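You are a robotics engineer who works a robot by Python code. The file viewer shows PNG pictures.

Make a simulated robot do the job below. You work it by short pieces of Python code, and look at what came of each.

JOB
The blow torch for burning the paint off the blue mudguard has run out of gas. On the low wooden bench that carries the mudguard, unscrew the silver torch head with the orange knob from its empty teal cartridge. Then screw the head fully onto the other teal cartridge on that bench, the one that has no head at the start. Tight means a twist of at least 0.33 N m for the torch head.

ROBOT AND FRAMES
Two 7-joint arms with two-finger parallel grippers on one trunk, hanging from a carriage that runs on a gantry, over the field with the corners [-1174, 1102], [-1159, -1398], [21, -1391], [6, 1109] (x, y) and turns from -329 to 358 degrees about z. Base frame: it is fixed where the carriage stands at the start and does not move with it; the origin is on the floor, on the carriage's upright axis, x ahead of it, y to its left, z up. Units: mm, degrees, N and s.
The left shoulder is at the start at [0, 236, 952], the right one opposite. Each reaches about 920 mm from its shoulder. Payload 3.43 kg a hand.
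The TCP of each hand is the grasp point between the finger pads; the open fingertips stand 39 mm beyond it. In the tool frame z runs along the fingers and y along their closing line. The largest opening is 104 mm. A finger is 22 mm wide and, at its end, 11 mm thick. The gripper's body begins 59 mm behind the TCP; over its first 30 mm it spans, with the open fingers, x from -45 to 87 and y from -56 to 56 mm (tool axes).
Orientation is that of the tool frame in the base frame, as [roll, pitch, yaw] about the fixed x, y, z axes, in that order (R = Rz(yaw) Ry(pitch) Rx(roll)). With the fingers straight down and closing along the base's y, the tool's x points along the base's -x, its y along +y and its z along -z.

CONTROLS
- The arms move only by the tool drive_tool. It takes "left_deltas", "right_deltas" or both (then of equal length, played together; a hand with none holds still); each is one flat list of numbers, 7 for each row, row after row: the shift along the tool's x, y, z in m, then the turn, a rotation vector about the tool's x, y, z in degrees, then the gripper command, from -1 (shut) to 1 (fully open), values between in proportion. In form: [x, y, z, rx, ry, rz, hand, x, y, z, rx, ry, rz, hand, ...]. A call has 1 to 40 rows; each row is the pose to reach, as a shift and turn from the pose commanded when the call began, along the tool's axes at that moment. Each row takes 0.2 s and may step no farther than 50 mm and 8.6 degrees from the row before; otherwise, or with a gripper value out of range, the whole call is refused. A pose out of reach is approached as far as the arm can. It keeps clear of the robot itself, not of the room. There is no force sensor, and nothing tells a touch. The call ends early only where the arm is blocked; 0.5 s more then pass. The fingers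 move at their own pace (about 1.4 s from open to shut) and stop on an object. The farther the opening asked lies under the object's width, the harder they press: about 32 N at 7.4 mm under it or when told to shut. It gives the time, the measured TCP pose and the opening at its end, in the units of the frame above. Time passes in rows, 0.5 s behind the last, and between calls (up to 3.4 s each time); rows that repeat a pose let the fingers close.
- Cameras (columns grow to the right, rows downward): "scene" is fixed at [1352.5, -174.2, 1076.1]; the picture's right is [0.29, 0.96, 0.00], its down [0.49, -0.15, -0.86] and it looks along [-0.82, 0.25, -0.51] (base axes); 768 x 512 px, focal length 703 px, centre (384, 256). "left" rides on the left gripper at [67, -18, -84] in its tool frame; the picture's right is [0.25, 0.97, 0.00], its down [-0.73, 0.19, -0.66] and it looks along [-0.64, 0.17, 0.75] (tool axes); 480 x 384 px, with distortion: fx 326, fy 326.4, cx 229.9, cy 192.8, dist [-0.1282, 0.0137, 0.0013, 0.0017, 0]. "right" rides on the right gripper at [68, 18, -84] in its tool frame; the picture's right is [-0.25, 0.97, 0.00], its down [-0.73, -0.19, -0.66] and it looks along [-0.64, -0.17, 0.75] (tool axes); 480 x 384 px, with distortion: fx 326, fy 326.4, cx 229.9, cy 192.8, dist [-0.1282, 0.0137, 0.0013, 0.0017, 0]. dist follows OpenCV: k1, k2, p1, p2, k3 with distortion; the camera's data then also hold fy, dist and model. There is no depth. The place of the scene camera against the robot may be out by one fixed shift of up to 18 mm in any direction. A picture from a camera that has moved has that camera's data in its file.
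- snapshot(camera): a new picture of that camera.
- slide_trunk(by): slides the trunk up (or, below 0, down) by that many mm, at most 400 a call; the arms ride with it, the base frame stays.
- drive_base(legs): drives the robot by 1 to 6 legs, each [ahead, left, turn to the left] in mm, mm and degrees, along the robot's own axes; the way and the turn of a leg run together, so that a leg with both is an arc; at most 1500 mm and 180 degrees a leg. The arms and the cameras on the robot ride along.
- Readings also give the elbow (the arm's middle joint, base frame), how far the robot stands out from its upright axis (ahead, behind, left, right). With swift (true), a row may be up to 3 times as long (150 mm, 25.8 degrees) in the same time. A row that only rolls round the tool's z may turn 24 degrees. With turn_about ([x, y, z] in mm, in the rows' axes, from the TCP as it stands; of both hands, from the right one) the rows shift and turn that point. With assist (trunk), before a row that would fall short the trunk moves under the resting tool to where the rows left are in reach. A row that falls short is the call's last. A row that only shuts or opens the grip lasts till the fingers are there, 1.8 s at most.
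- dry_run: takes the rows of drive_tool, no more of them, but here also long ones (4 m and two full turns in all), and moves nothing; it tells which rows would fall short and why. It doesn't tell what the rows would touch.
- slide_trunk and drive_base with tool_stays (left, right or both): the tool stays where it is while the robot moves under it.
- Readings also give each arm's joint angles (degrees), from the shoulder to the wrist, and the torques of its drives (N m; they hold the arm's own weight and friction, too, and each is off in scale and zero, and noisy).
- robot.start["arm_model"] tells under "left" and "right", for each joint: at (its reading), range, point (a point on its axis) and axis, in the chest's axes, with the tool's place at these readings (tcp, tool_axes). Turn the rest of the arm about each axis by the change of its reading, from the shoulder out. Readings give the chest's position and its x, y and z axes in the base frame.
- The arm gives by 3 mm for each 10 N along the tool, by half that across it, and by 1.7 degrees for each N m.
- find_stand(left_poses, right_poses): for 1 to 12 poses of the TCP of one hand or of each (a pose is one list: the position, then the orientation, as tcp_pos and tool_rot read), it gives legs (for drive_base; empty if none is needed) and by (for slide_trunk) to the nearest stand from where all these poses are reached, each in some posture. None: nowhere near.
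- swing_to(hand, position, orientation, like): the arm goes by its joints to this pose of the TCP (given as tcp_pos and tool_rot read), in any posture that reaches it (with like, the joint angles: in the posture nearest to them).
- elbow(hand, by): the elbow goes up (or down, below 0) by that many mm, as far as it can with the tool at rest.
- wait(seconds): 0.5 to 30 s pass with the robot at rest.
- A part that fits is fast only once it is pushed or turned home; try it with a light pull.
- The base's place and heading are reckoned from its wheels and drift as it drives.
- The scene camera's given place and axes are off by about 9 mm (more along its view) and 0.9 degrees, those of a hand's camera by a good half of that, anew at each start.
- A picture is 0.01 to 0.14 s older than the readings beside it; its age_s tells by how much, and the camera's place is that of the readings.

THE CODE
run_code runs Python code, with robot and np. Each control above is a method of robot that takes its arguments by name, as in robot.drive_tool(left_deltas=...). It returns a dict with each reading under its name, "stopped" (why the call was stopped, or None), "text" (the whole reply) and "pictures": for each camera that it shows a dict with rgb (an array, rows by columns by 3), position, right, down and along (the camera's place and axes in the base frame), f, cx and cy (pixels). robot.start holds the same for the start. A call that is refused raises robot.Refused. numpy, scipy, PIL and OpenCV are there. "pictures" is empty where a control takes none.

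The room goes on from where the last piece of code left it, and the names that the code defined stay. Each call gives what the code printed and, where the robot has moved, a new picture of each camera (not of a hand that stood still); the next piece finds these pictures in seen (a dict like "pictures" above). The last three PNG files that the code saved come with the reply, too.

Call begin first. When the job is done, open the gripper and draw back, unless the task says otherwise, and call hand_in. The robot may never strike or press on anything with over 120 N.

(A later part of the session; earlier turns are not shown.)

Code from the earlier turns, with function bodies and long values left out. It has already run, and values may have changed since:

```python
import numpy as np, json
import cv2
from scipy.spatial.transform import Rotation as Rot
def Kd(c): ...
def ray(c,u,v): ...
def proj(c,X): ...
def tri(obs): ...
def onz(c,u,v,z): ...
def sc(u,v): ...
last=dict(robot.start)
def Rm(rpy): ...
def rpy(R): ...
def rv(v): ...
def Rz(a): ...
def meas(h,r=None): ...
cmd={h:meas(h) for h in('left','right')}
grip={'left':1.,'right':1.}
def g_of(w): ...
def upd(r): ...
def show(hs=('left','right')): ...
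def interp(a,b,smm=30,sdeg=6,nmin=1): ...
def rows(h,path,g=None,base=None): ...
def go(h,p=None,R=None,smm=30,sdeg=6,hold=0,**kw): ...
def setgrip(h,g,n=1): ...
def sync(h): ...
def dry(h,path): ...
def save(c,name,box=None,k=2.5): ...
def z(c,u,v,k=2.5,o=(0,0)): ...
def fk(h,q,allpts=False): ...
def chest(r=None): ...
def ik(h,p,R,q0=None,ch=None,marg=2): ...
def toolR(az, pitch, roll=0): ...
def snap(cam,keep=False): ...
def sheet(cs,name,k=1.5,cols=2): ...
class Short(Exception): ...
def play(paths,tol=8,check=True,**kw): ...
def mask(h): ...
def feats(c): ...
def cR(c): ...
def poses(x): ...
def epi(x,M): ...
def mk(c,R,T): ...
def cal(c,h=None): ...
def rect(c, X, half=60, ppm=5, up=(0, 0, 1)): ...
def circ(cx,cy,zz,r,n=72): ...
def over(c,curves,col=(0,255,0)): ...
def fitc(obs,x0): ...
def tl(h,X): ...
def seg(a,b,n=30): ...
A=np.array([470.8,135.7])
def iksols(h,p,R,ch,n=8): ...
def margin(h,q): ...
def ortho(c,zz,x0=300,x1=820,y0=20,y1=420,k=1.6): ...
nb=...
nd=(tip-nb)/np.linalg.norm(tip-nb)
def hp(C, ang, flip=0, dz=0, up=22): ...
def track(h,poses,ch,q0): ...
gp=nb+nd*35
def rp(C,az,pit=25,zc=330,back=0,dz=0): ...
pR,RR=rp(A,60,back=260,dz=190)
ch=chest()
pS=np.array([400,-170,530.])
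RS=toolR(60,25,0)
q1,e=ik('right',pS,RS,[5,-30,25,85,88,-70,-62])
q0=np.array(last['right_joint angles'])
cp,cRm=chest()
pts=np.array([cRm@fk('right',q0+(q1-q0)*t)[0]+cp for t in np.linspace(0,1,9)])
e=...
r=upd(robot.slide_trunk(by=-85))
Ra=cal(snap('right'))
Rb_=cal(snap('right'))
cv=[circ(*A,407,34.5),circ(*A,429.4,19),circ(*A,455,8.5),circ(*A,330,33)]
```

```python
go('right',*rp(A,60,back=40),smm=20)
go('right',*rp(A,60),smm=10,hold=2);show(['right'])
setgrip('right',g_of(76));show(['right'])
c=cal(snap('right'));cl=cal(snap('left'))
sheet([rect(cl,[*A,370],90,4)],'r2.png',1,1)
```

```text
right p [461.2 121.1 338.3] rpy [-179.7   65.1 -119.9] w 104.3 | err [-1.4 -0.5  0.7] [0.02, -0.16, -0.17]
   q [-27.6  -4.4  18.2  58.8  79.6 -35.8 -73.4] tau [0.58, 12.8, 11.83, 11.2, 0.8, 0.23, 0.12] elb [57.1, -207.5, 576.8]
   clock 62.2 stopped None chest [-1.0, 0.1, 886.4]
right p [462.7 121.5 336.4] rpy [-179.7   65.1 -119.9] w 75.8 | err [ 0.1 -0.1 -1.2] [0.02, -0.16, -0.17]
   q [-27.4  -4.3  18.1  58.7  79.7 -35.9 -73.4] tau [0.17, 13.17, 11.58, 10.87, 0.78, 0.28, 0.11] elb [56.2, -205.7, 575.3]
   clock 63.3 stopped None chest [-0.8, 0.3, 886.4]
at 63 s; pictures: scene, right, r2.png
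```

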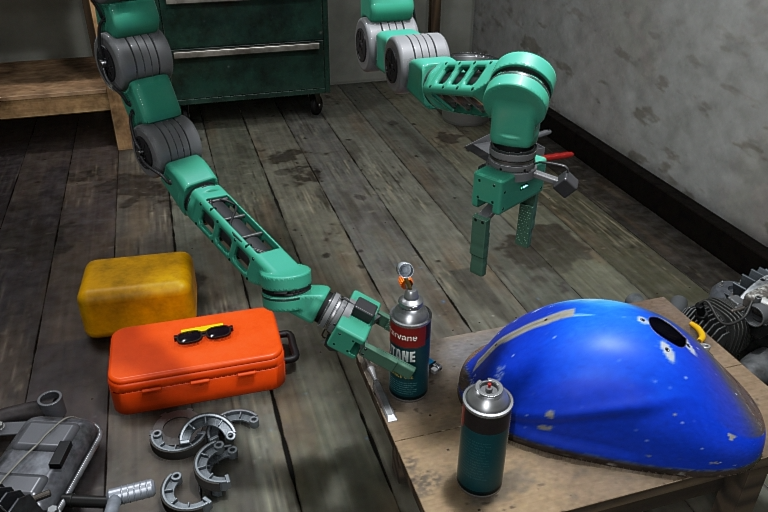

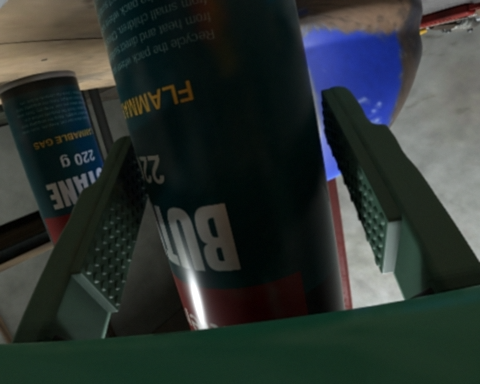

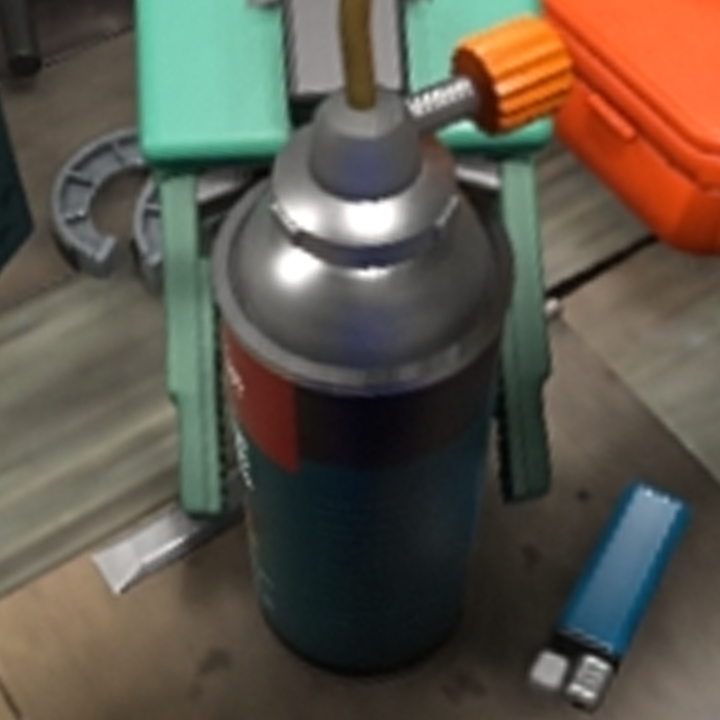

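```python
setgrip('right',g_of(67));show(['right'])
setgrip('right',g_of(62));show(['right'])
setgrip('right',-1,2);show(['right'])
cl2=cal(snap('left'));RA0=snap('right')
def canm(C,dz=0): return [circ(*C,407.5+dz,34.5),circ(*C,435+dz,19.3),circ(*C,455+dz,8.5)]
sheet([over(rect(cl,[*A,425],50,7),canm(A)),over(rect(cl2,[*A,425],50,7),canm(A))],'r3.png',1,2)
```

```text
right p [462.7 121.5 336.4] rpy [-179.7   65.1 -119.9] w 67.3 | err [ 0.1 -0.1 -1.2] [0.02, -0.16, -0.17]
   q [-27.4  -4.3  18.1  58.7  79.7 -35.9 -73.4] tau [0.19, 13.05, 11.5, 10.97, 0.77, 0.28, 0.1] elb [56.2, -205.7, 575.3]
   clock 64.1 stopped None chest [-0.8, 0.3, 886.4]
right p [462.7 121.6 336.3] rpy [-179.7   65.1 -119.8] w 67.3 | err [ 0.1  0.  -1.3] [0.02, -0.16, -0.07]
   q [-27.4  -4.3  18.1  58.7  79.7 -36.  -73.5] tau [0.21, 13.28, 11.52, 10.97, 0.79, 0.32, 0.12] elb [56.2, -205.7, 575.3]
   clock 65.1 stopped None chest [-0.8, 0.3, 886.4]
right p [462.7 121.6 336.3] rpy [-179.7   65.1 -119.8] w 67.3 | err [ 0.1  0.  -1.3] [0.02, -0.16, -0.07]
   q [-27.4  -4.3  18.1  58.7  79.8 -36.  -73.5] tau [0.19, 13.32, 11.58, 10.88, 0.78, 0.27, 0.12] elb [56.2, -205.7, 575.3]
   clock 65.9 stopped None chest [-0.8, 0.3, 886.4]
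at 66 s; pictures: scene, right, r3.png
```

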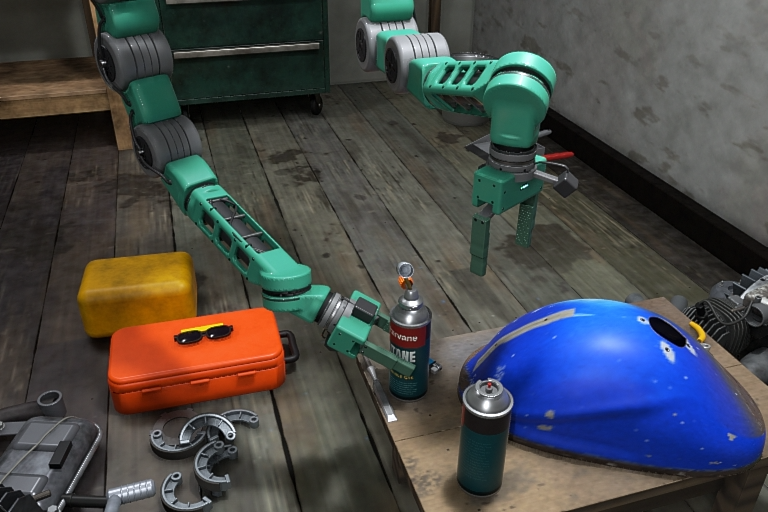

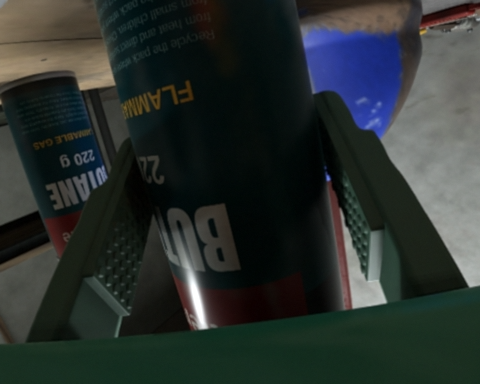

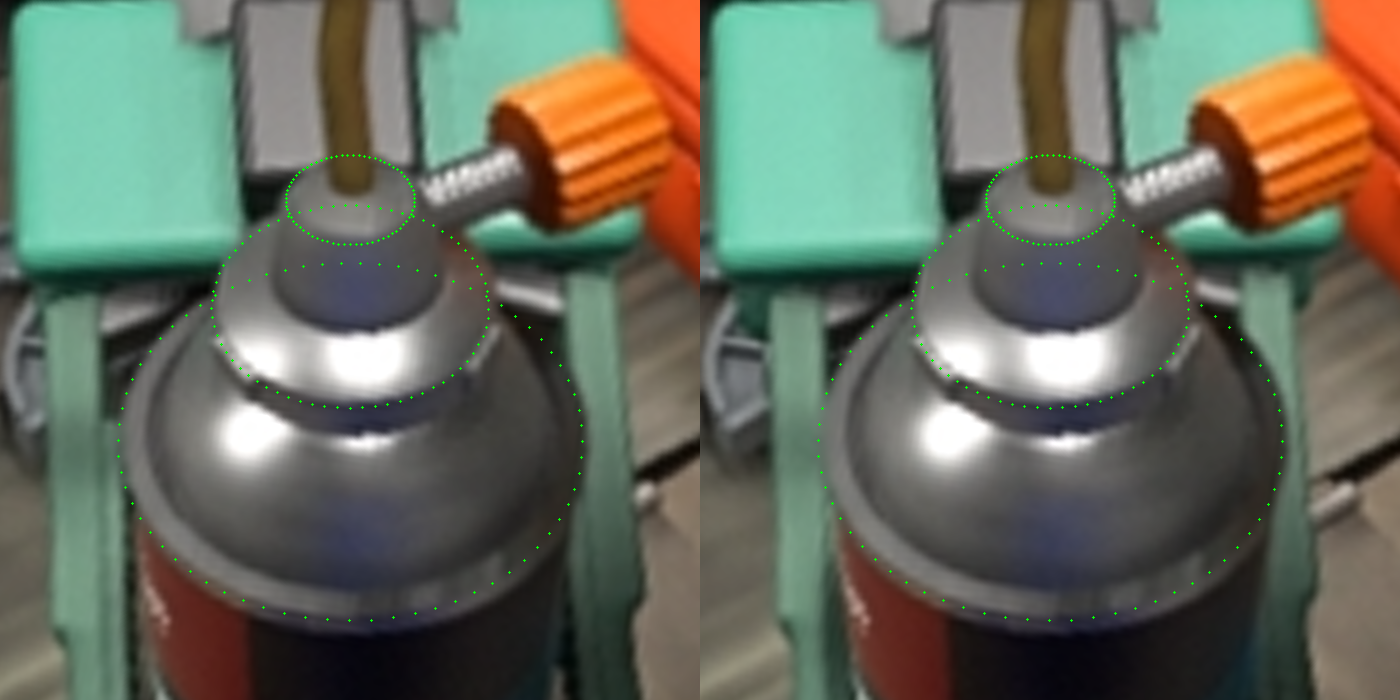

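```python
go('left',[540,240,630],toolR(-170,90))
grip['left']=g_of(56)
go('left',*hp(A,0,0,dz=70),hold=2);show()
c1=cal(snap('left'))
go('left',*hp(A,0,0,dz=0),smm=12,hold=2);show()
c2=cal(snap('left'))
def headm(C,ang=0,dz=0):
    out=[]
    u=np.cross(nd,[0,0,1]);u/=np.linalg.norm(u);v=np.cross(nd,u);a=np.linspace(0,2*np.pi,36)[:,None]
    for s in (3,22,66.9): out.append(nb+nd*s+10.8*(np.cos(a)*u+np.sin(a)*v))
    out+=[circ(*A,435,19.3),circ(*A,455,8.5),seg([469.8,134.2,455.8],[464.6,124.2,483.3],10),seg([464.6,124.2,483.3],nb,15),np.array([[434,138.4,448.2]])]
    return [(o-np.r_[A,0])@Rz(ang).T+np.r_[C,dz] for o in out]
def up(c,k=2):
    d=dict(c);d['rgb']=cv2.resize(c['rgb'],None,fx=k,fy=k,interpolation=cv2.INTER_CUBIC)
    d['f']=c['f']*k;d['fy']=c.get('fy',c['f'])*k;d['cx']=(c['cx']+.5)*k-.5;d['cy']=(c['cy']+.5)*k-.5;return d
sheet([over(up(c),headm(A)) for c in (c1,c2)],'l1.png',1,2)
```

```text
left p [532.2 104.1 625.5] rpy [179.8   0.1 -15.2] w 55.5 | err [ 2.5  0.9 -0.5] [-0.17, 0.15, -0.31]
   q [-13.9   5.8  83.4  19.  127.2 138.7 -54.1] tau [1.03, 17.15, 16.83, 11.26, -0.17, 0.33, 0.02] elb [176.8, 190.8, 758.2]
right p [462.7 121.3 336.3] rpy [-179.7   65.1 -119.8] w 67.3 | err [ 0.1 -0.3 -1.3] [0.02, -0.16, -0.07]
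   q [-27.4  -4.6  18.4  59.   79.3 -36.1 -72.9] tau [0.12, 13.21, 11.38, 10.49, 0.72, 0.16, 0.09] elb [58.3, -207.5, 573.6]
   clock 68.7 stopped None chest [-0.7, 0.3, 883.5]
left p [531.3 102.5 557.5] rpy [179.7   0.  -15.1] w 55.5 | err [ 1.6 -0.7  1.5] [-0.29, 0.08, -0.21]
   q [-14.    2.3  75.3  25.1 134.  128.9 -47.2] tau [0.08, 16.81, 17.55, 11.98, -0.2, 0.27, 0.03] elb [167.0, 196.8, 724.8]
right p [462.7 121.3 336.3] rpy [-179.7   65.1 -119.8] w 67.3 | err [ 0.1 -0.3 -1.3] [0.02, -0.16, -0.07]
   q [-27.4  -4.6  18.4  59.   79.3 -36.1 -72.9] tau [0.08, 13.01, 11.58, 10.97, 0.88, 0.23, 0.08] elb [58.3, -207.5, 573.6]
   clock 70.3 stopped None chest [-0.8, 0.1, 883.5]
at 70 s; pictures: scene, left, l1.png
```

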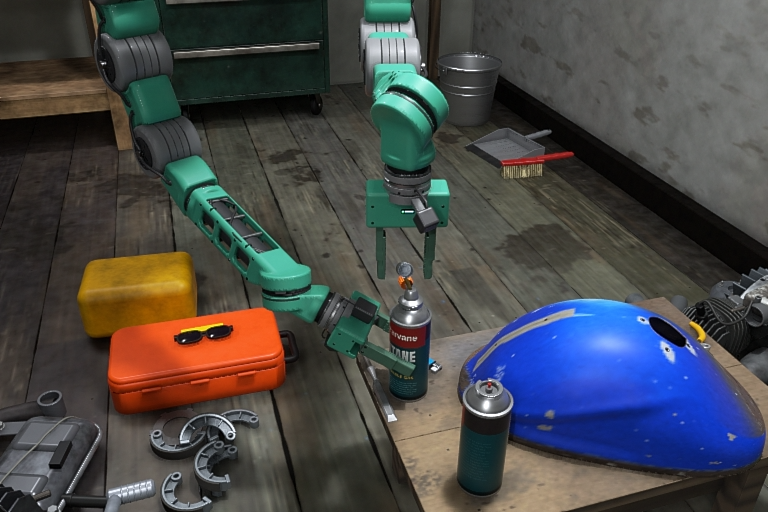

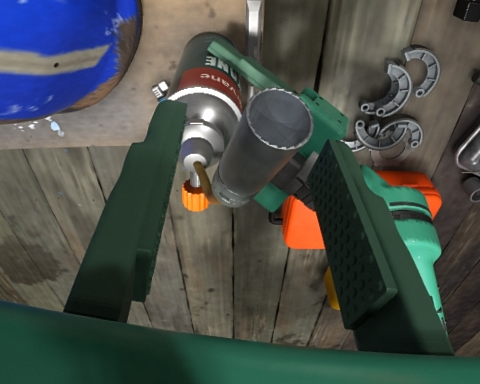

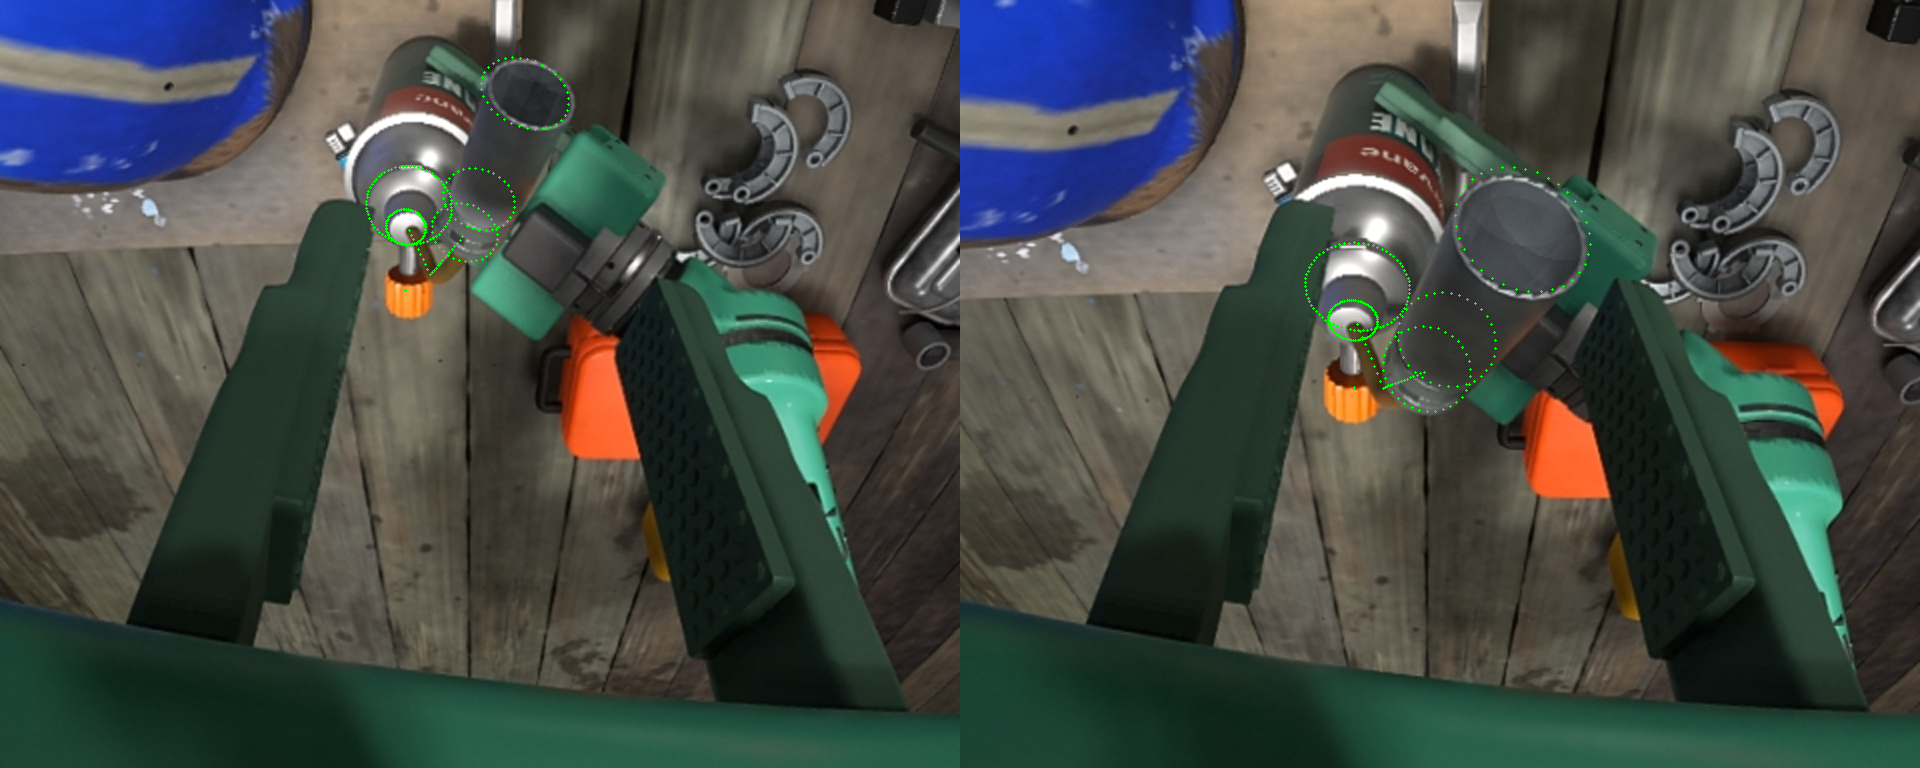

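```python
cmd['left']=(cmd['left'][0]+[1.1,-0.6,0],cmd['left'][1])
go('left',*hp(A,0,0,dz=0),hold=1)
setgrip('left',g_of(30));setgrip('left',g_of(20));show(['left'])
setgrip('left',-1,2);show()
LA0=cal(snap('left'));RA0=snap('right')
LOG=[]
def line(tag):
    s=f'{tag}'
    for h in('left','right'):
        p,R=meas(h);pc,Rc=cmd[h];e=np.degrees(Rot.from_matrix(R@Rc.T).as_rotvec());t=last[h+'_joint torques']
        s+=f' | {h[0]} e{np.round(p-pc,1).tolist()} r{np.round(e,1).tolist()} w{last[h+"_grip_width"]} t1 {t[0]} t567 {t[4:]}'
    print(s);LOG.append((tag,dict(last),dict(cmd)))
st=dict(C=A.copy(),ang=0.,flip=0,dz=0.)
def turn(to,dz=None,step=5,hold=0):
    dz=st['dz'] if dz is None else dz
    n=int(max(1,np.ceil(abs(to-st['ang'])/step)))
    path=[hp(st['C'],st['ang']+(to-st['ang'])*t,st['flip'],st['dz']+(dz-st['dz'])*t) for t in np.arange(1,n+1)/n]
    path+=[path[-1]]*hold
    st['ang']=to;st['dz']=dz
    play({'left':path});line(f'{to:.0f} dz{dz:.1f}')
line('0')
for a in (1,2,3,4,6,8): turn(a)
```

```text
left p [530.4 102.4 556.3] rpy [179.7   0.  -14.9] w 21.5 | err [ 0.7 -0.8  0.3] [-0.29, 0.08, -0.01]
   q [-13.9   2.   75.5  25.3 134.  129.  -47.3] tau [0.99, 17.27, 17.38, 11.47, -0.32, 0.21, 0.01] elb [167.3, 191.4, 725.4]
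   clock 72.6 stopped None chest [-0.8, 0.1, 883.5]
left p [530.3 102.3 556.1] rpy [179.6   0.  -14.8] w 21.5 | err [ 0.6 -0.9  0.1] [-0.39, 0.1, 0.09]
   q [-13.9   2.   75.5  25.3 134.2 129.  -47.2] tau [0.94, 17.69, 17.07, 11.35, -0.25, 0.2, -0.02] elb [167.3, 191.4, 725.4]
right p [462.7 121.4 336.4] rpy [-179.6   65.  -119.8] w 67.3 | err [ 0.1 -0.2 -1.2] [-0.08, -0.15, -0.16]
   q [-27.5  -4.6  18.4  59.   79.3 -36.  -72.9] tau [0.12, 12.92, 11.33, 10.92, 0.88, 0.38, -0.03] elb [58.3, -207.5, 573.6]
   clock 73.8 stopped None chest [-0.8, 0.1, 883.5]
0 | l e[0.6, -0.9, 0.1] r[-0.4, 0.1, 0.1] w21.5 t1 0.94 t567 [-0.25, 0.2, -0.02] | r e[0.1, -0.2, -1.2] r[-0.1, -0.1, -0.2] w67.3 t1 0.12 t567 [0.88, 0.38, -0.03]
1 dz0.0 | l e[-0.6, 0.4, 0.6] r[-0.2, 0.0, -0.2] w21.5 t1 1.36 t567 [-0.38, 0.36, 0.12] | r e[0.3, 0.2, -1.1] r[-0.2, -0.1, 0.3] w67.3 t1 0.54 t567 [0.74, 0.43, 0.24]
2 dz0.0 | l e[0.6, -1.0, -0.5] r[-0.2, -0.1, -0.5] w21.5 t1 1.4 t567 [-0.57, 0.31, 0.32] | r e[0.4, 0.1, -1.1] r[-0.2, -0.1, 0.4] w67.3 t1 0.77 t567 [0.94, 0.47, 0.22]
3 dz0.0 | l e[0.8, -0.4, -0.9] r[-0.1, 0.0, -0.6] w21.5 t1 0.73 t567 [-0.52, 0.42, 0.28] | r e[0.4, 0.1, -1.1] r[-0.1, -0.1, 0.4] w67.3 t1 0.64 t567 [0.93, 0.51, 0.2]
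4 dz0.0 | l e[1.4, -0.0, -0.4] r[-0.1, 0.1, -0.5] w21.5 t1 1.01 t567 [-0.49, 0.46, 0.3] | r e[0.4, 0.0, -1.1] r[-0.1, -0.1, 0.2] w67.3 t1 0.6 t567 [0.95, 0.45, 0.2]
6 dz0.0 | l e[0.5, -1.2, -0.8] r[-0.0, -0.1, -0.5] w21.5 t1 1.45 t567 [-0.41, 0.43, 0.4] | r e[0.3, 0.0, -1.2] r[-0.1, -0.1, 0.2] w67.3 t1 0.23 t567 [0.83, 0.48, 0.28]
8 dz0.0 | l e[0.8, 0.3, 0.6] r[-0.0, -0.0, -0.3] w21.5 t1 1.28 t567 [-0.55, 0.43, 0.33] | r e[0.4, 0.1, -1.1] r[-0.2, -0.1, 0.3] w67.3 t1 0.49 t567 [0.98, 0.56, 0.16]
at 77 s; pictures: scene, left
```

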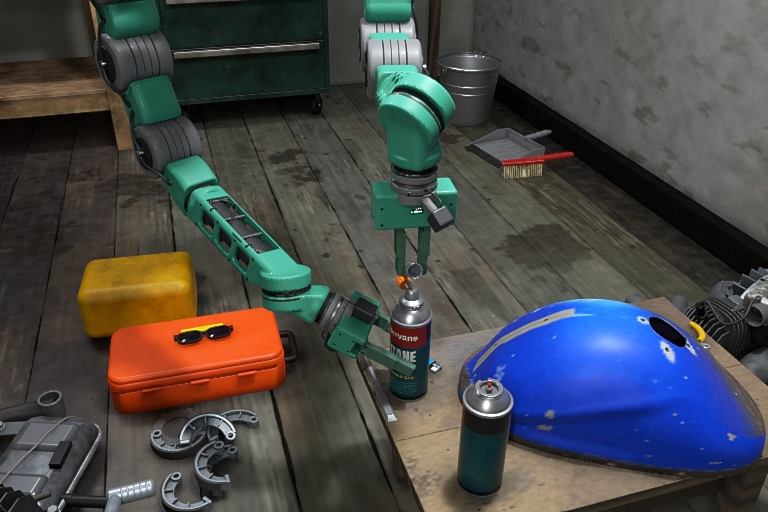

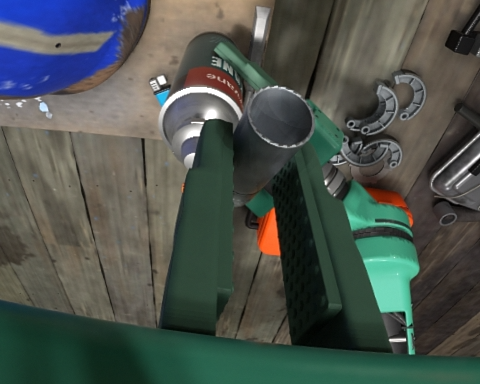

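```python
def flow(a,b,box):
    x0,y0,x1,y1=box
    f=lambda c:cv2.cvtColor(c['rgb'],cv2.COLOR_RGB2GRAY)[y0:y1,x0:x1].astype('f4')
    W=np.eye(2,3,dtype='f4')
    try: cc,W=cv2.findTransformECC(f(a),f(b),W,cv2.MOTION_TRANSLATION,(3,100,1e-5),None,3)
    except Exception as e: return None
    return np.round(W[:,2].astype(float),2).tolist(),round(cc,3)
def slip():
    r_=snap('right');l_=snap('left')
    print('   label',flow(RA0,r_,(160,190,250,290)),'nozzle',flow(LA0,l_,(250,92,305,150)),'collar',flow(LA0,l_,(165,90,198,165)))
slip()
for a in (12,16,20,25,30,40,50,60):
    turn(a,dz=a/360*1.0)
slip()
```

```text
label ([0.13, 0.05], 0.999) nozzle ([-19.43, -16.54], 0.201) collar ([0.77, 0.38], 0.964)
12 dz0.0 | l e[0.8, 0.1, 1.3] r[-0.1, -0.1, -0.4] w21.5 t1 0.73 t567 [-0.34, 0.68, 0.24] | r e[0.2, 0.3, -1.1] r[-0.1, -0.3, 0.4] w67.3 t1 0.72 t567 [0.9, 0.67, 0.3]
16 dz0.0 | l e[0.1, 0.3, -0.1] r[0.0, -0.1, -0.2] w21.5 t1 0.82 t567 [-0.46, 0.57, 0.26] | r e[0.1, 0.3, -1.1] r[0.0, -0.4, 0.4] w67.3 t1 1.07 t567 [0.95, 0.55, 0.33]
20 dz0.1 | l e[0.6, 0.6, 0.8] r[0.0, 0.0, -0.0] w21.5 t1 0.84 t567 [-0.49, 0.44, 0.14] | r e[0.1, 0.2, -1.2] r[-0.0, -0.3, 0.4] w67.3 t1 0.9 t567 [0.94, 0.81, 0.25]
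25 dz0.1 | l e[1.1, 0.7, 0.9] r[0.2, -0.1, -0.1] w21.5 t1 0.99 t567 [-0.15, 0.71, -0.02] | r e[-0.2, 0.0, -1.2] r[0.1, -0.4, 0.1] w67.3 t1 1.05 t567 [0.84, 0.42, 0.32]
30 dz0.1 | l e[1.0, 1.9, 0.3] r[-0.1, 0.1, 0.3] w21.5 t1 1.27 t567 [-0.52, 0.23, -0.07] | r e[-0.2, 0.2, -1.1] r[-0.0, -0.3, 0.2] w67.3 t1 0.65 t567 [0.9, 0.64, 0.15]
40 dz0.1 | l e[0.2, 1.4, 0.7] r[-0.0, 0.1, -0.0] w21.5 t1 0.31 t567 [-0.3, 0.3, 0.1] | r e[-0.3, 0.3, -1.1] r[-0.1, -0.4, -0.0] w67.3 t1 0.87 t567 [0.88, 0.54, 0.2]
50 dz0.1 | l e[1.0, 0.5, -0.2] r[0.0, 0.1, -0.0] w21.5 t1 0.46 t567 [-0.12, 0.42, 0.02] | r e[-0.2, -0.1, -1.2] r[0.0, -0.3, -0.1] w67.3 t1 0.29 t567 [0.97, 0.55, 0.14]
60 dz0.2 | l e[0.3, -0.0, 0.9] r[-0.0, 0.1, -0.1] w21.5 t1 -0.42 t567 [-0.23, 0.46, 0.12] | r e[-0.4, -0.1, -1.2] r[0.2, -0.3, 0.0] w67.3 t1 -0.01 t567 [0.99, 0.29, 0.22]
   label ([-0.03, 0.05], 0.999) nozzle None collar ([3.39, -1.79], 0.521)
at 83 s; pictures: scene, left
```

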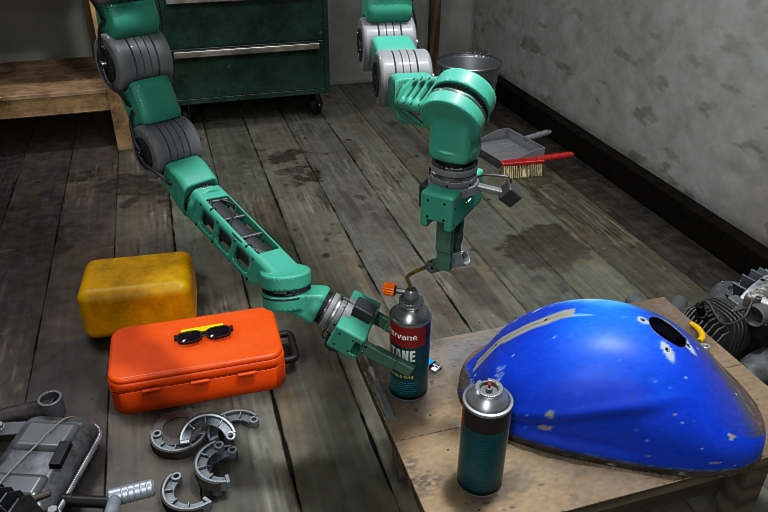

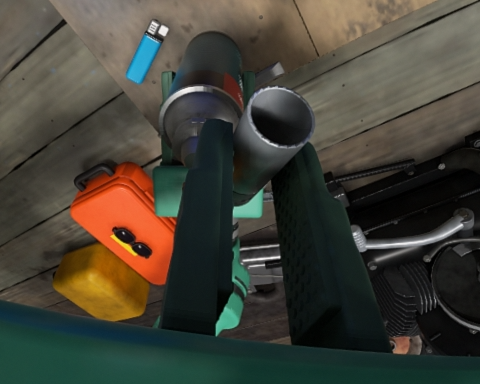

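```python
def line(tag):
    s=f'{tag}'
    for h in('left','right'):
        p,R=meas(h);pc,Rc=cmd[h];e=np.degrees(Rot.from_matrix(R@Rc.T).as_rotvec());t=last[h+'_joint torques']
        s+=f' | {h[0]} e{np.round(p-pc,1).tolist()} r{np.round(e,1).tolist()} w{last[h+"_grip_width"]} t{t}'
    print(s);LOG.append((tag,dict(last),dict(cmd)))
IM={}
for a in (90,120,150,180,205):
    turn(a,dz=a/360*1.5);IM[a]=cal(snap('left'))
show();print(flow(RA0,snap('right'),(160,190,250,290)))
sheet([over(rect(c,[*A,425],50,6),canm(A)) for c in [LA0]+list(IM.values())],'l2.png',1,3)
```

```text
90 dz0.4 | l e[-0.0, 0.5, 1.6] r[0.1, 0.3, 0.1] w21.5 t[-0.38, 15.26, 17.0, 10.76, -0.11, 0.54, 0.04] | r e[-0.3, -0.5, -0.6] r[0.1, -0.2, -0.1] w67.3 t[-0.44, 14.21, 12.95, 12.07, 0.84, 0.41, 0.16]
120 dz0.5 | l e[1.1, 1.2, 0.8] r[-0.4, 0.3, 0.2] w21.5 t[0.29, 13.25, 15.62, 10.52, -0.26, 0.44, -0.03] | r e[-0.0, -0.3, -0.6] r[0.0, -0.1, -0.2] w67.3 t[-0.61, 13.34, 12.42, 11.59, 0.77, 0.29, 0.14]
150 dz0.6 | l e[-0.6, 1.2, 0.6] r[-0.4, 0.1, 0.1] w21.5 t[-0.08, 10.74, 15.77, 11.1, -0.23, 0.43, 0.08] | r e[-0.0, -0.3, -0.5] r[0.1, -0.1, -0.1] w67.3 t[-0.33, 13.49, 12.33, 11.73, 0.82, 0.42, 0.01]
180 dz0.8 | l e[0.2, -0.8, 0.5] r[-0.2, 0.1, 0.1] w21.5 t[-0.33, 10.92, 14.75, 10.15, -0.15, 0.4, 0.0] | r e[0.2, -0.7, -0.4] r[0.5, -0.0, -0.1] w67.3 t[-1.01, 12.51, 11.68, 11.37, 0.74, 0.08, -0.02]
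205 dz0.9 | l e[0.7, 0.9, 1.0] r[-0.1, -0.1, 0.3] w21.5 t[0.89, 10.7, 14.56, 10.56, 0.01, 0.27, -0.08] | r e[0.7, 0.3, 0.4] r[0.2, 0.2, 0.0] w67.3 t[-1.32, 12.38, 11.37, 10.97, 0.63, -0.1, -0.08]
left p [404.4 141.2 557.8] rpy [-179.9    0.1 -169.6] w 21.5 | err [0.7 0.9 1. ] [-0.08, -0.12, 0.29]
   q [-13.3 -27.   66.8  75.7 114.3 154.6 138. ] tau [0.89, 10.7, 14.56, 10.56, 0.01, 0.27, -0.08] elb [56.0, 222.1, 645.9]
right p [463.3 121.9 338. ] rpy [ 179.4   65.1 -120.5] w 67.3 | err [0.7 0.3 0.4] [0.21, 0.17, 0.04]
   q [-27.4  -3.1  15.7  59.8  79.7 -36.1 -73. ] tau [-1.32, 12.38, 11.37, 10.97, 0.63, -0.1, -0.08] elb [54.9, -205.6, 575.4]
   clock 90.5 stopped None chest [0.5, 1.4, 888.7]
([-0.22, 0.01], 0.997)
at 91 s; pictures: scene, left, l2.png
```

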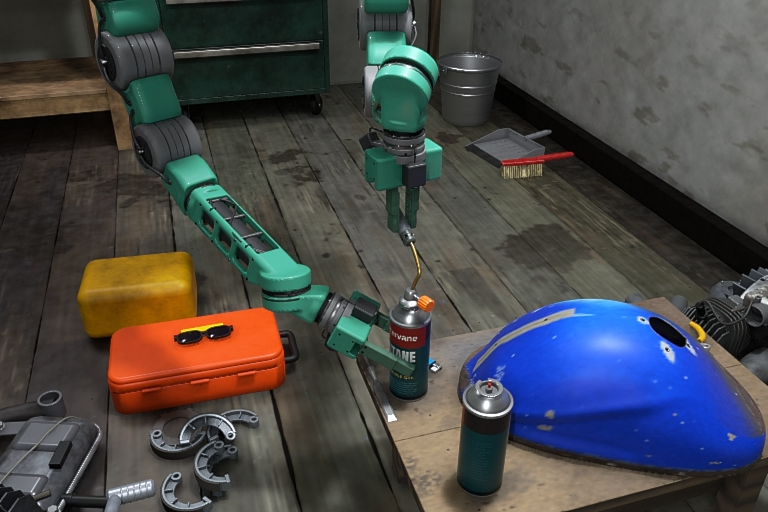

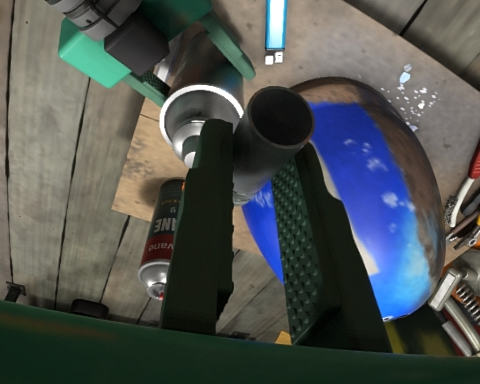

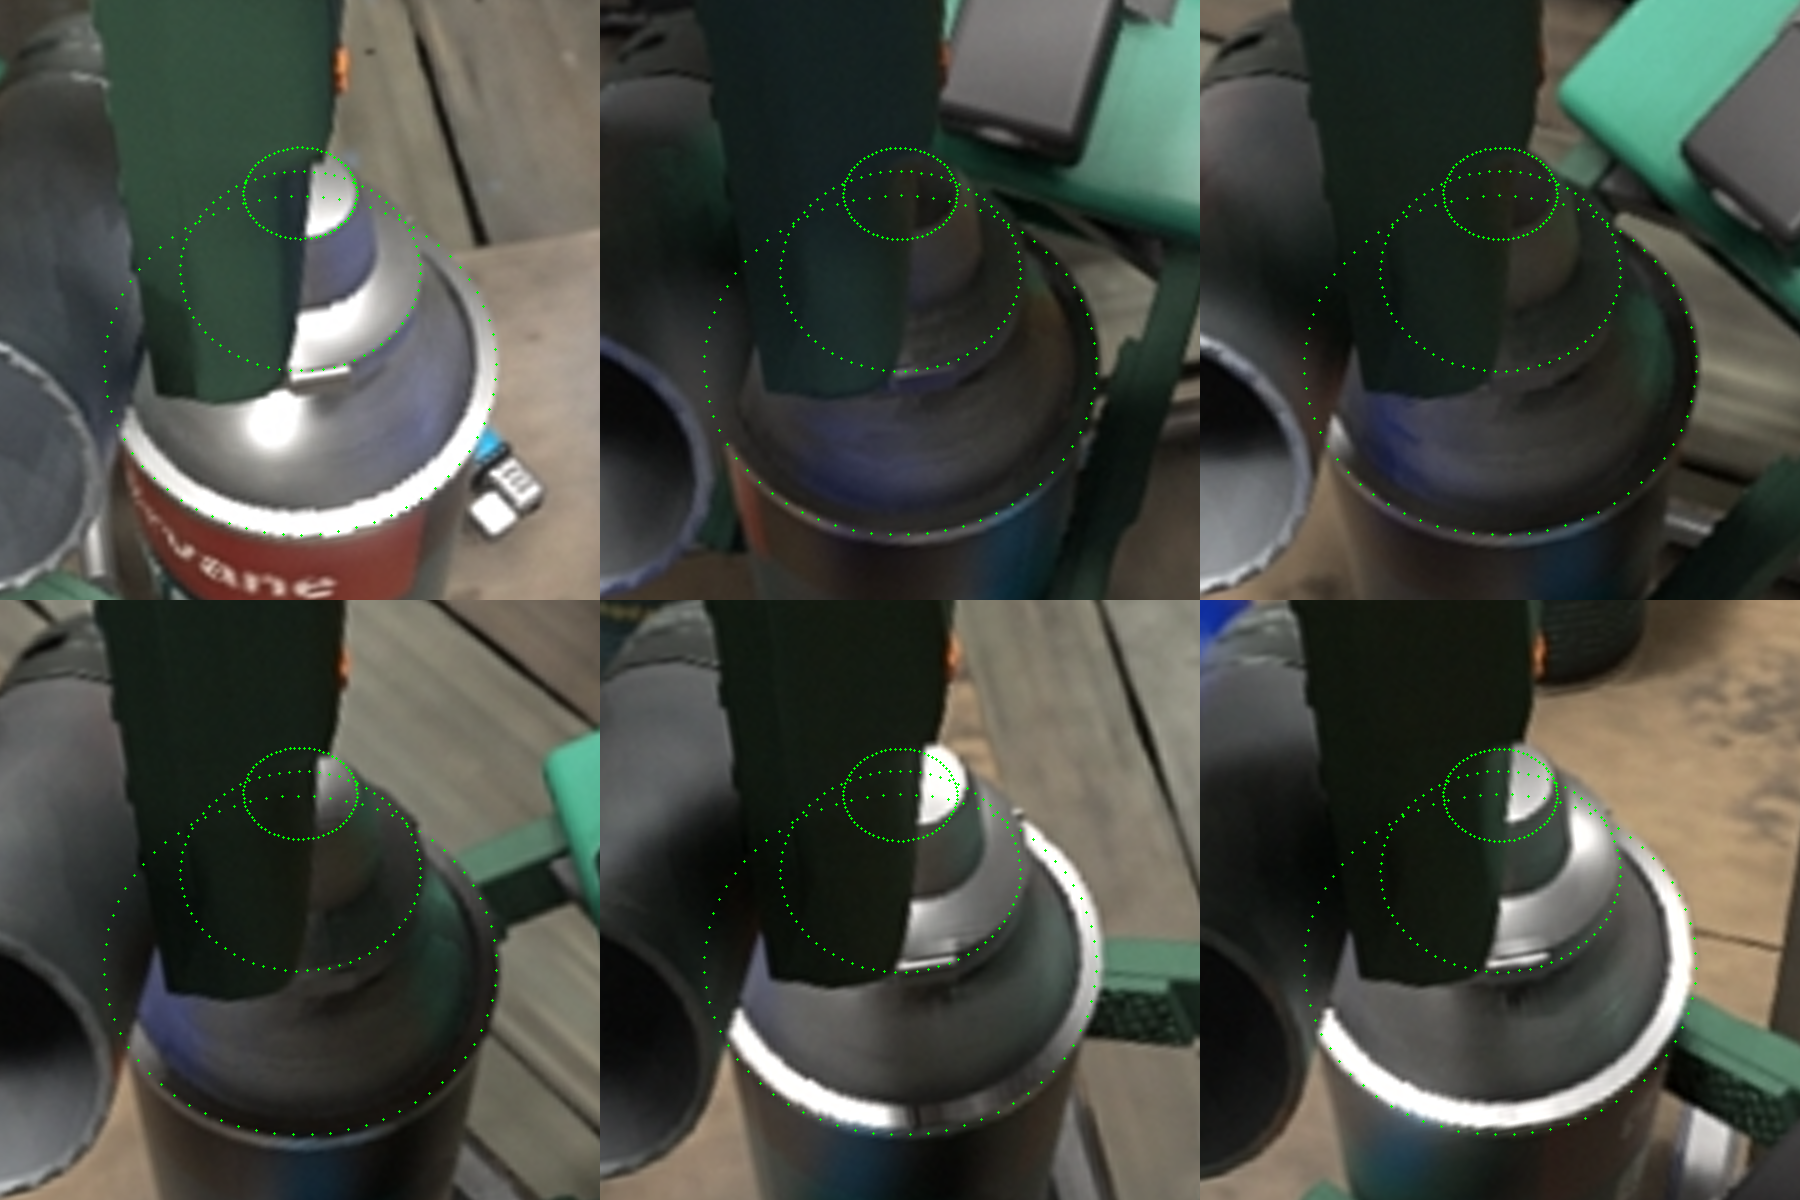

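```python
def rflow(ref,c=None):
    c=c or snap('right');print('   label',flow(ref,c,(160,190,250,290)),'bg canB',flow(ref,c,(10,75,95,170)),'bg mud',flow(ref,c,(310,10,420,85)))
rflow(RA0)
a0=snap('left');s0=snap('scene')
d0=st['dz']
turn(205,d0+2,hold=1);a1=snap('left');s1=snap('scene');rflow(RA0)
print('rim in left cam',flow(a0,a1,(165,80,240,108)),'floor',flow(a0,a1,(20,100,110,200)),'bench',flow(a0,a1,(255,5,330,70)))
sheet([rect(cal(c),[*A,425],50,6) for c in (a0,a1)]+[rect(c,[*A,425],50,6) for c in (s0,s1)],'l3.png',1,2)
```

```text
label ([-0.22, 0.0], 0.998) bg canB ([0.26, 1.28], 0.994) bg mud ([-0.07, -0.86], 0.999)
205 dz2.9 | l e[-0.4, 0.4, -0.4] r[0.0, 0.0, 0.3] w21.5 t[0.32, 10.88, 15.1, 11.6, 0.13, 0.36, -0.06] | r e[0.2, 0.5, 0.2] r[0.0, -0.2, -0.2] w67.3 t[-0.31, 12.63, 11.73, 11.01, 0.75, -0.02, 0.07]
   label ([-0.25, -0.04], 0.998) bg canB ([-0.52, 0.3], 0.997) bg mud ([-0.52, 0.05], 0.999)
rim in left cam ([0.36, -0.94], 0.994) floor ([-0.48, 0.52], 0.902) bench ([-0.85, 0.32], 0.987)
at 91 s; pictures: scene, l3.png
```

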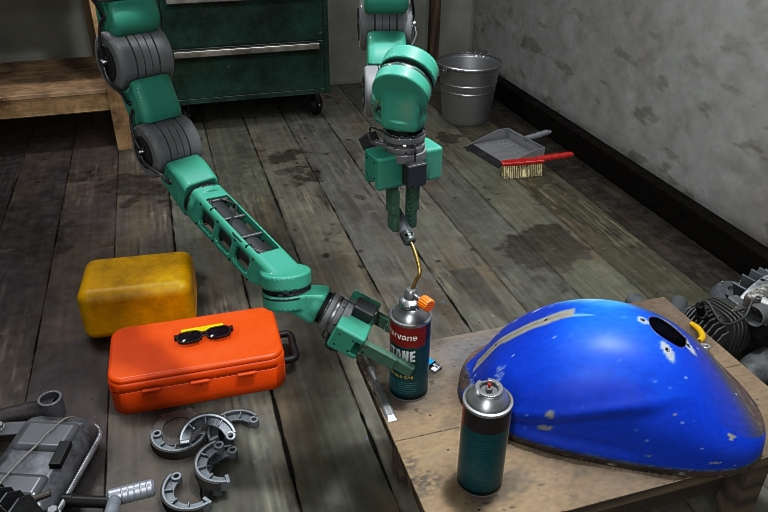

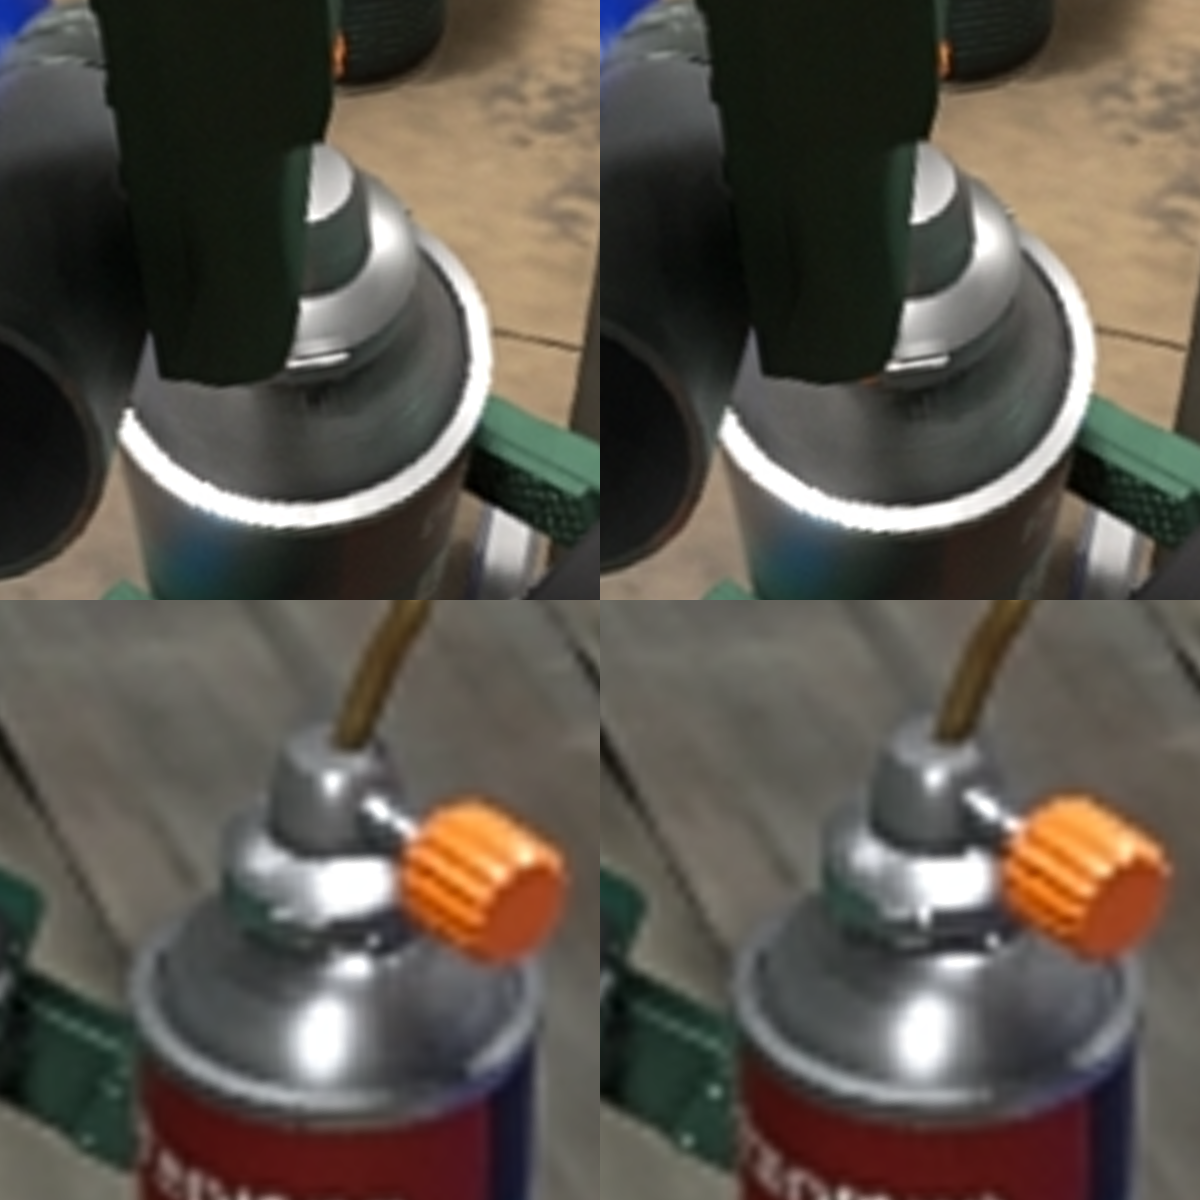

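```python
turn(205,d0+4,hold=1);a2=snap('left');s2=snap('scene');rflow(RA0)
print('rim in left cam',flow(a0,a2,(165,80,240,108)),'collar',flow(a0,a2,(178,128,197,165)),'bench',flow(a0,a2,(255,5,330,70)))
print('scene knob',flow(s0,s2,(417,294,437,313)),'scene label',flow(s0,s2,(392,328,430,348)))
sheet([rect(cal(c),[*A,425],50,6) for c in (a0,a2)]+[rect(c,[*A,425],50,6) for c in (s0,s2)],'l4.png',1,2)
```

```text
205 dz4.9 | l e[-1.8, -1.4, 0.2] r[-0.2, -0.1, 0.2] w21.5 t[0.73, 10.09, 15.54, 10.98, -0.2, 0.36, -0.06] | r e[-0.9, -0.2, 0.2] r[-0.1, -0.1, -0.1] w67.3 t[0.08, 13.13, 11.53, 11.29, 0.91, 0.33, 0.04]
   label ([-0.24, -0.02], 0.999) bg canB ([-0.55, 0.37], 0.997) bg mud ([-0.63, 0.18], 0.997)
rim in left cam ([1.56, -2.41], 0.992) collar ([1.04, -1.49], 0.966) bench ([0.0, -0.62], 0.995)
scene knob ([0.04, -1.44], 0.957) scene label ([0.23, -0.31], 0.966)
at 92 s; pictures: scene, l4.png
```

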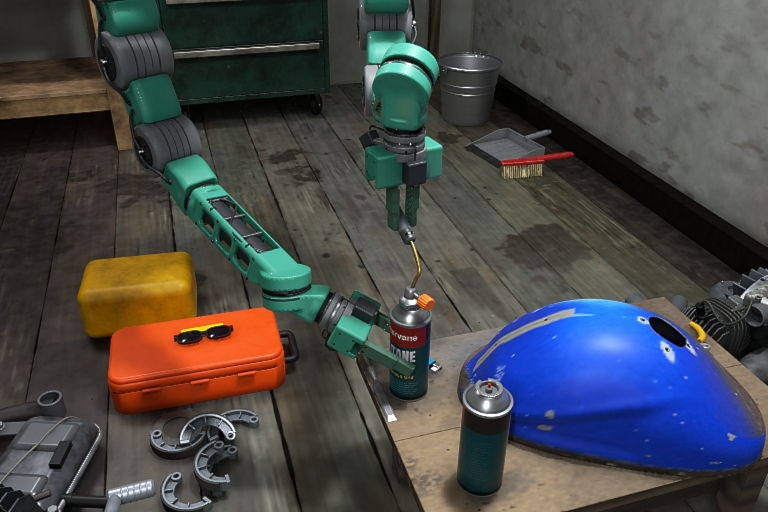

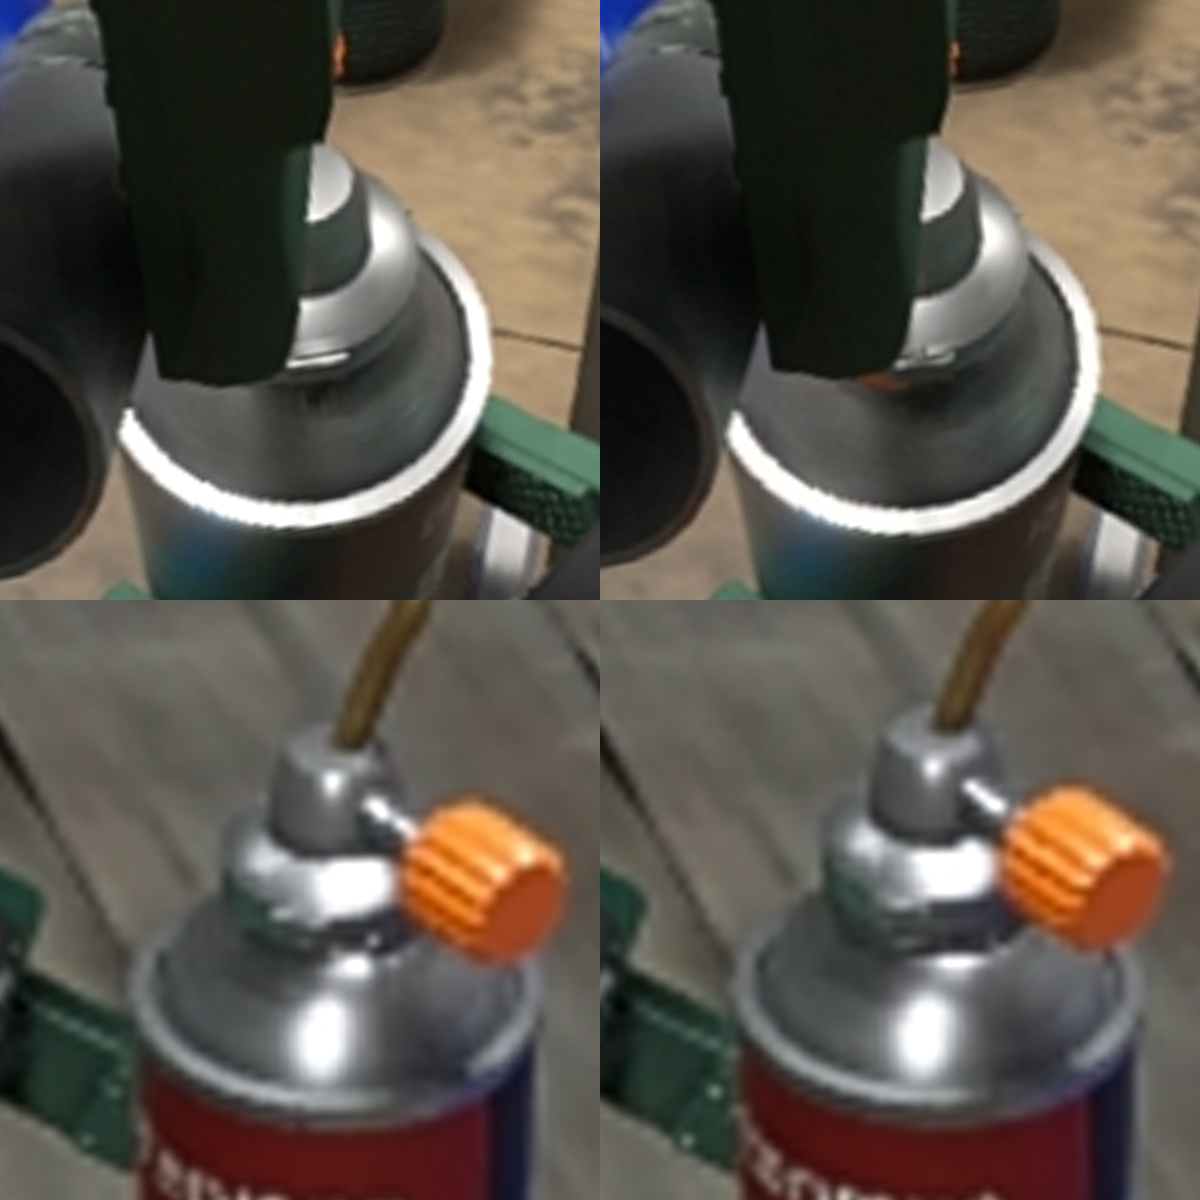

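```python
REF={d0:cal(a0),d0+2:cal(a1),d0+4:cal(a2)};SS=[]
for dz in (8,12,20):
    turn(205,dz,hold=1);c=snap('left');REF[dz]=cal(c);s=snap('scene');SS.append(s)
    print('rim in left cam',flow(a0,c,(165,80,240,108)),'neck',flow(a0,c,(183,148,196,168)),'scene knob',flow(s0,s,(417,294,437,313)))
    if last['left_joint torques'][3]>13: print('pulling');break
sheet([rect(REF[d],[*A,430],50,6) for d in list(REF)[3:]]+[rect(c,[*A,430],50,6) for c in SS],'l5.png',1,len(SS))
```

```text
205 dz8.0 | l e[0.1, 0.4, -0.2] r[-0.2, -0.2, 0.1] w21.5 t[0.35, 10.48, 15.83, 10.65, -0.33, 0.42, -0.02] | r e[-0.9, -0.3, 0.2] r[-0.1, -0.1, -0.1] w67.3 t[0.17, 13.8, 11.64, 10.82, 0.73, 0.18, 0.16]
rim in left cam None neck ([0.73, -1.24], 0.979) scene knob ([0.62, -3.22], 0.959)
205 dz12.0 | l e[0.6, -0.2, 0.2] r[-0.2, -0.1, 0.2] w21.5 t[0.44, 9.98, 15.88, 11.39, -0.33, 0.42, -0.01] | r e[-0.9, -0.3, 0.2] r[-0.1, -0.1, -0.1] w67.3 t[0.32, 13.88, 11.7, 10.93, 0.76, 0.2, 0.17]
rim in left cam None neck ([0.92, -1.2], 0.965) scene knob ([0.71, -4.99], 0.971)
205 dz20.0 | l e[-0.6, 0.2, 0.2] r[-0.2, -0.1, 0.2] w21.5 t[0.56, 10.68, 15.52, 10.85, -0.2, 0.34, 0.02] | r e[-1.1, -0.4, 0.2] r[0.0, -0.2, -0.1] w67.3 t[-0.1, 14.1, 11.93, 10.9, 0.81, 0.23, 0.1]
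rim in left cam None neck ([1.18, -1.35], 0.952) scene knob None
at 94 s; pictures: scene, left, l5.png
```

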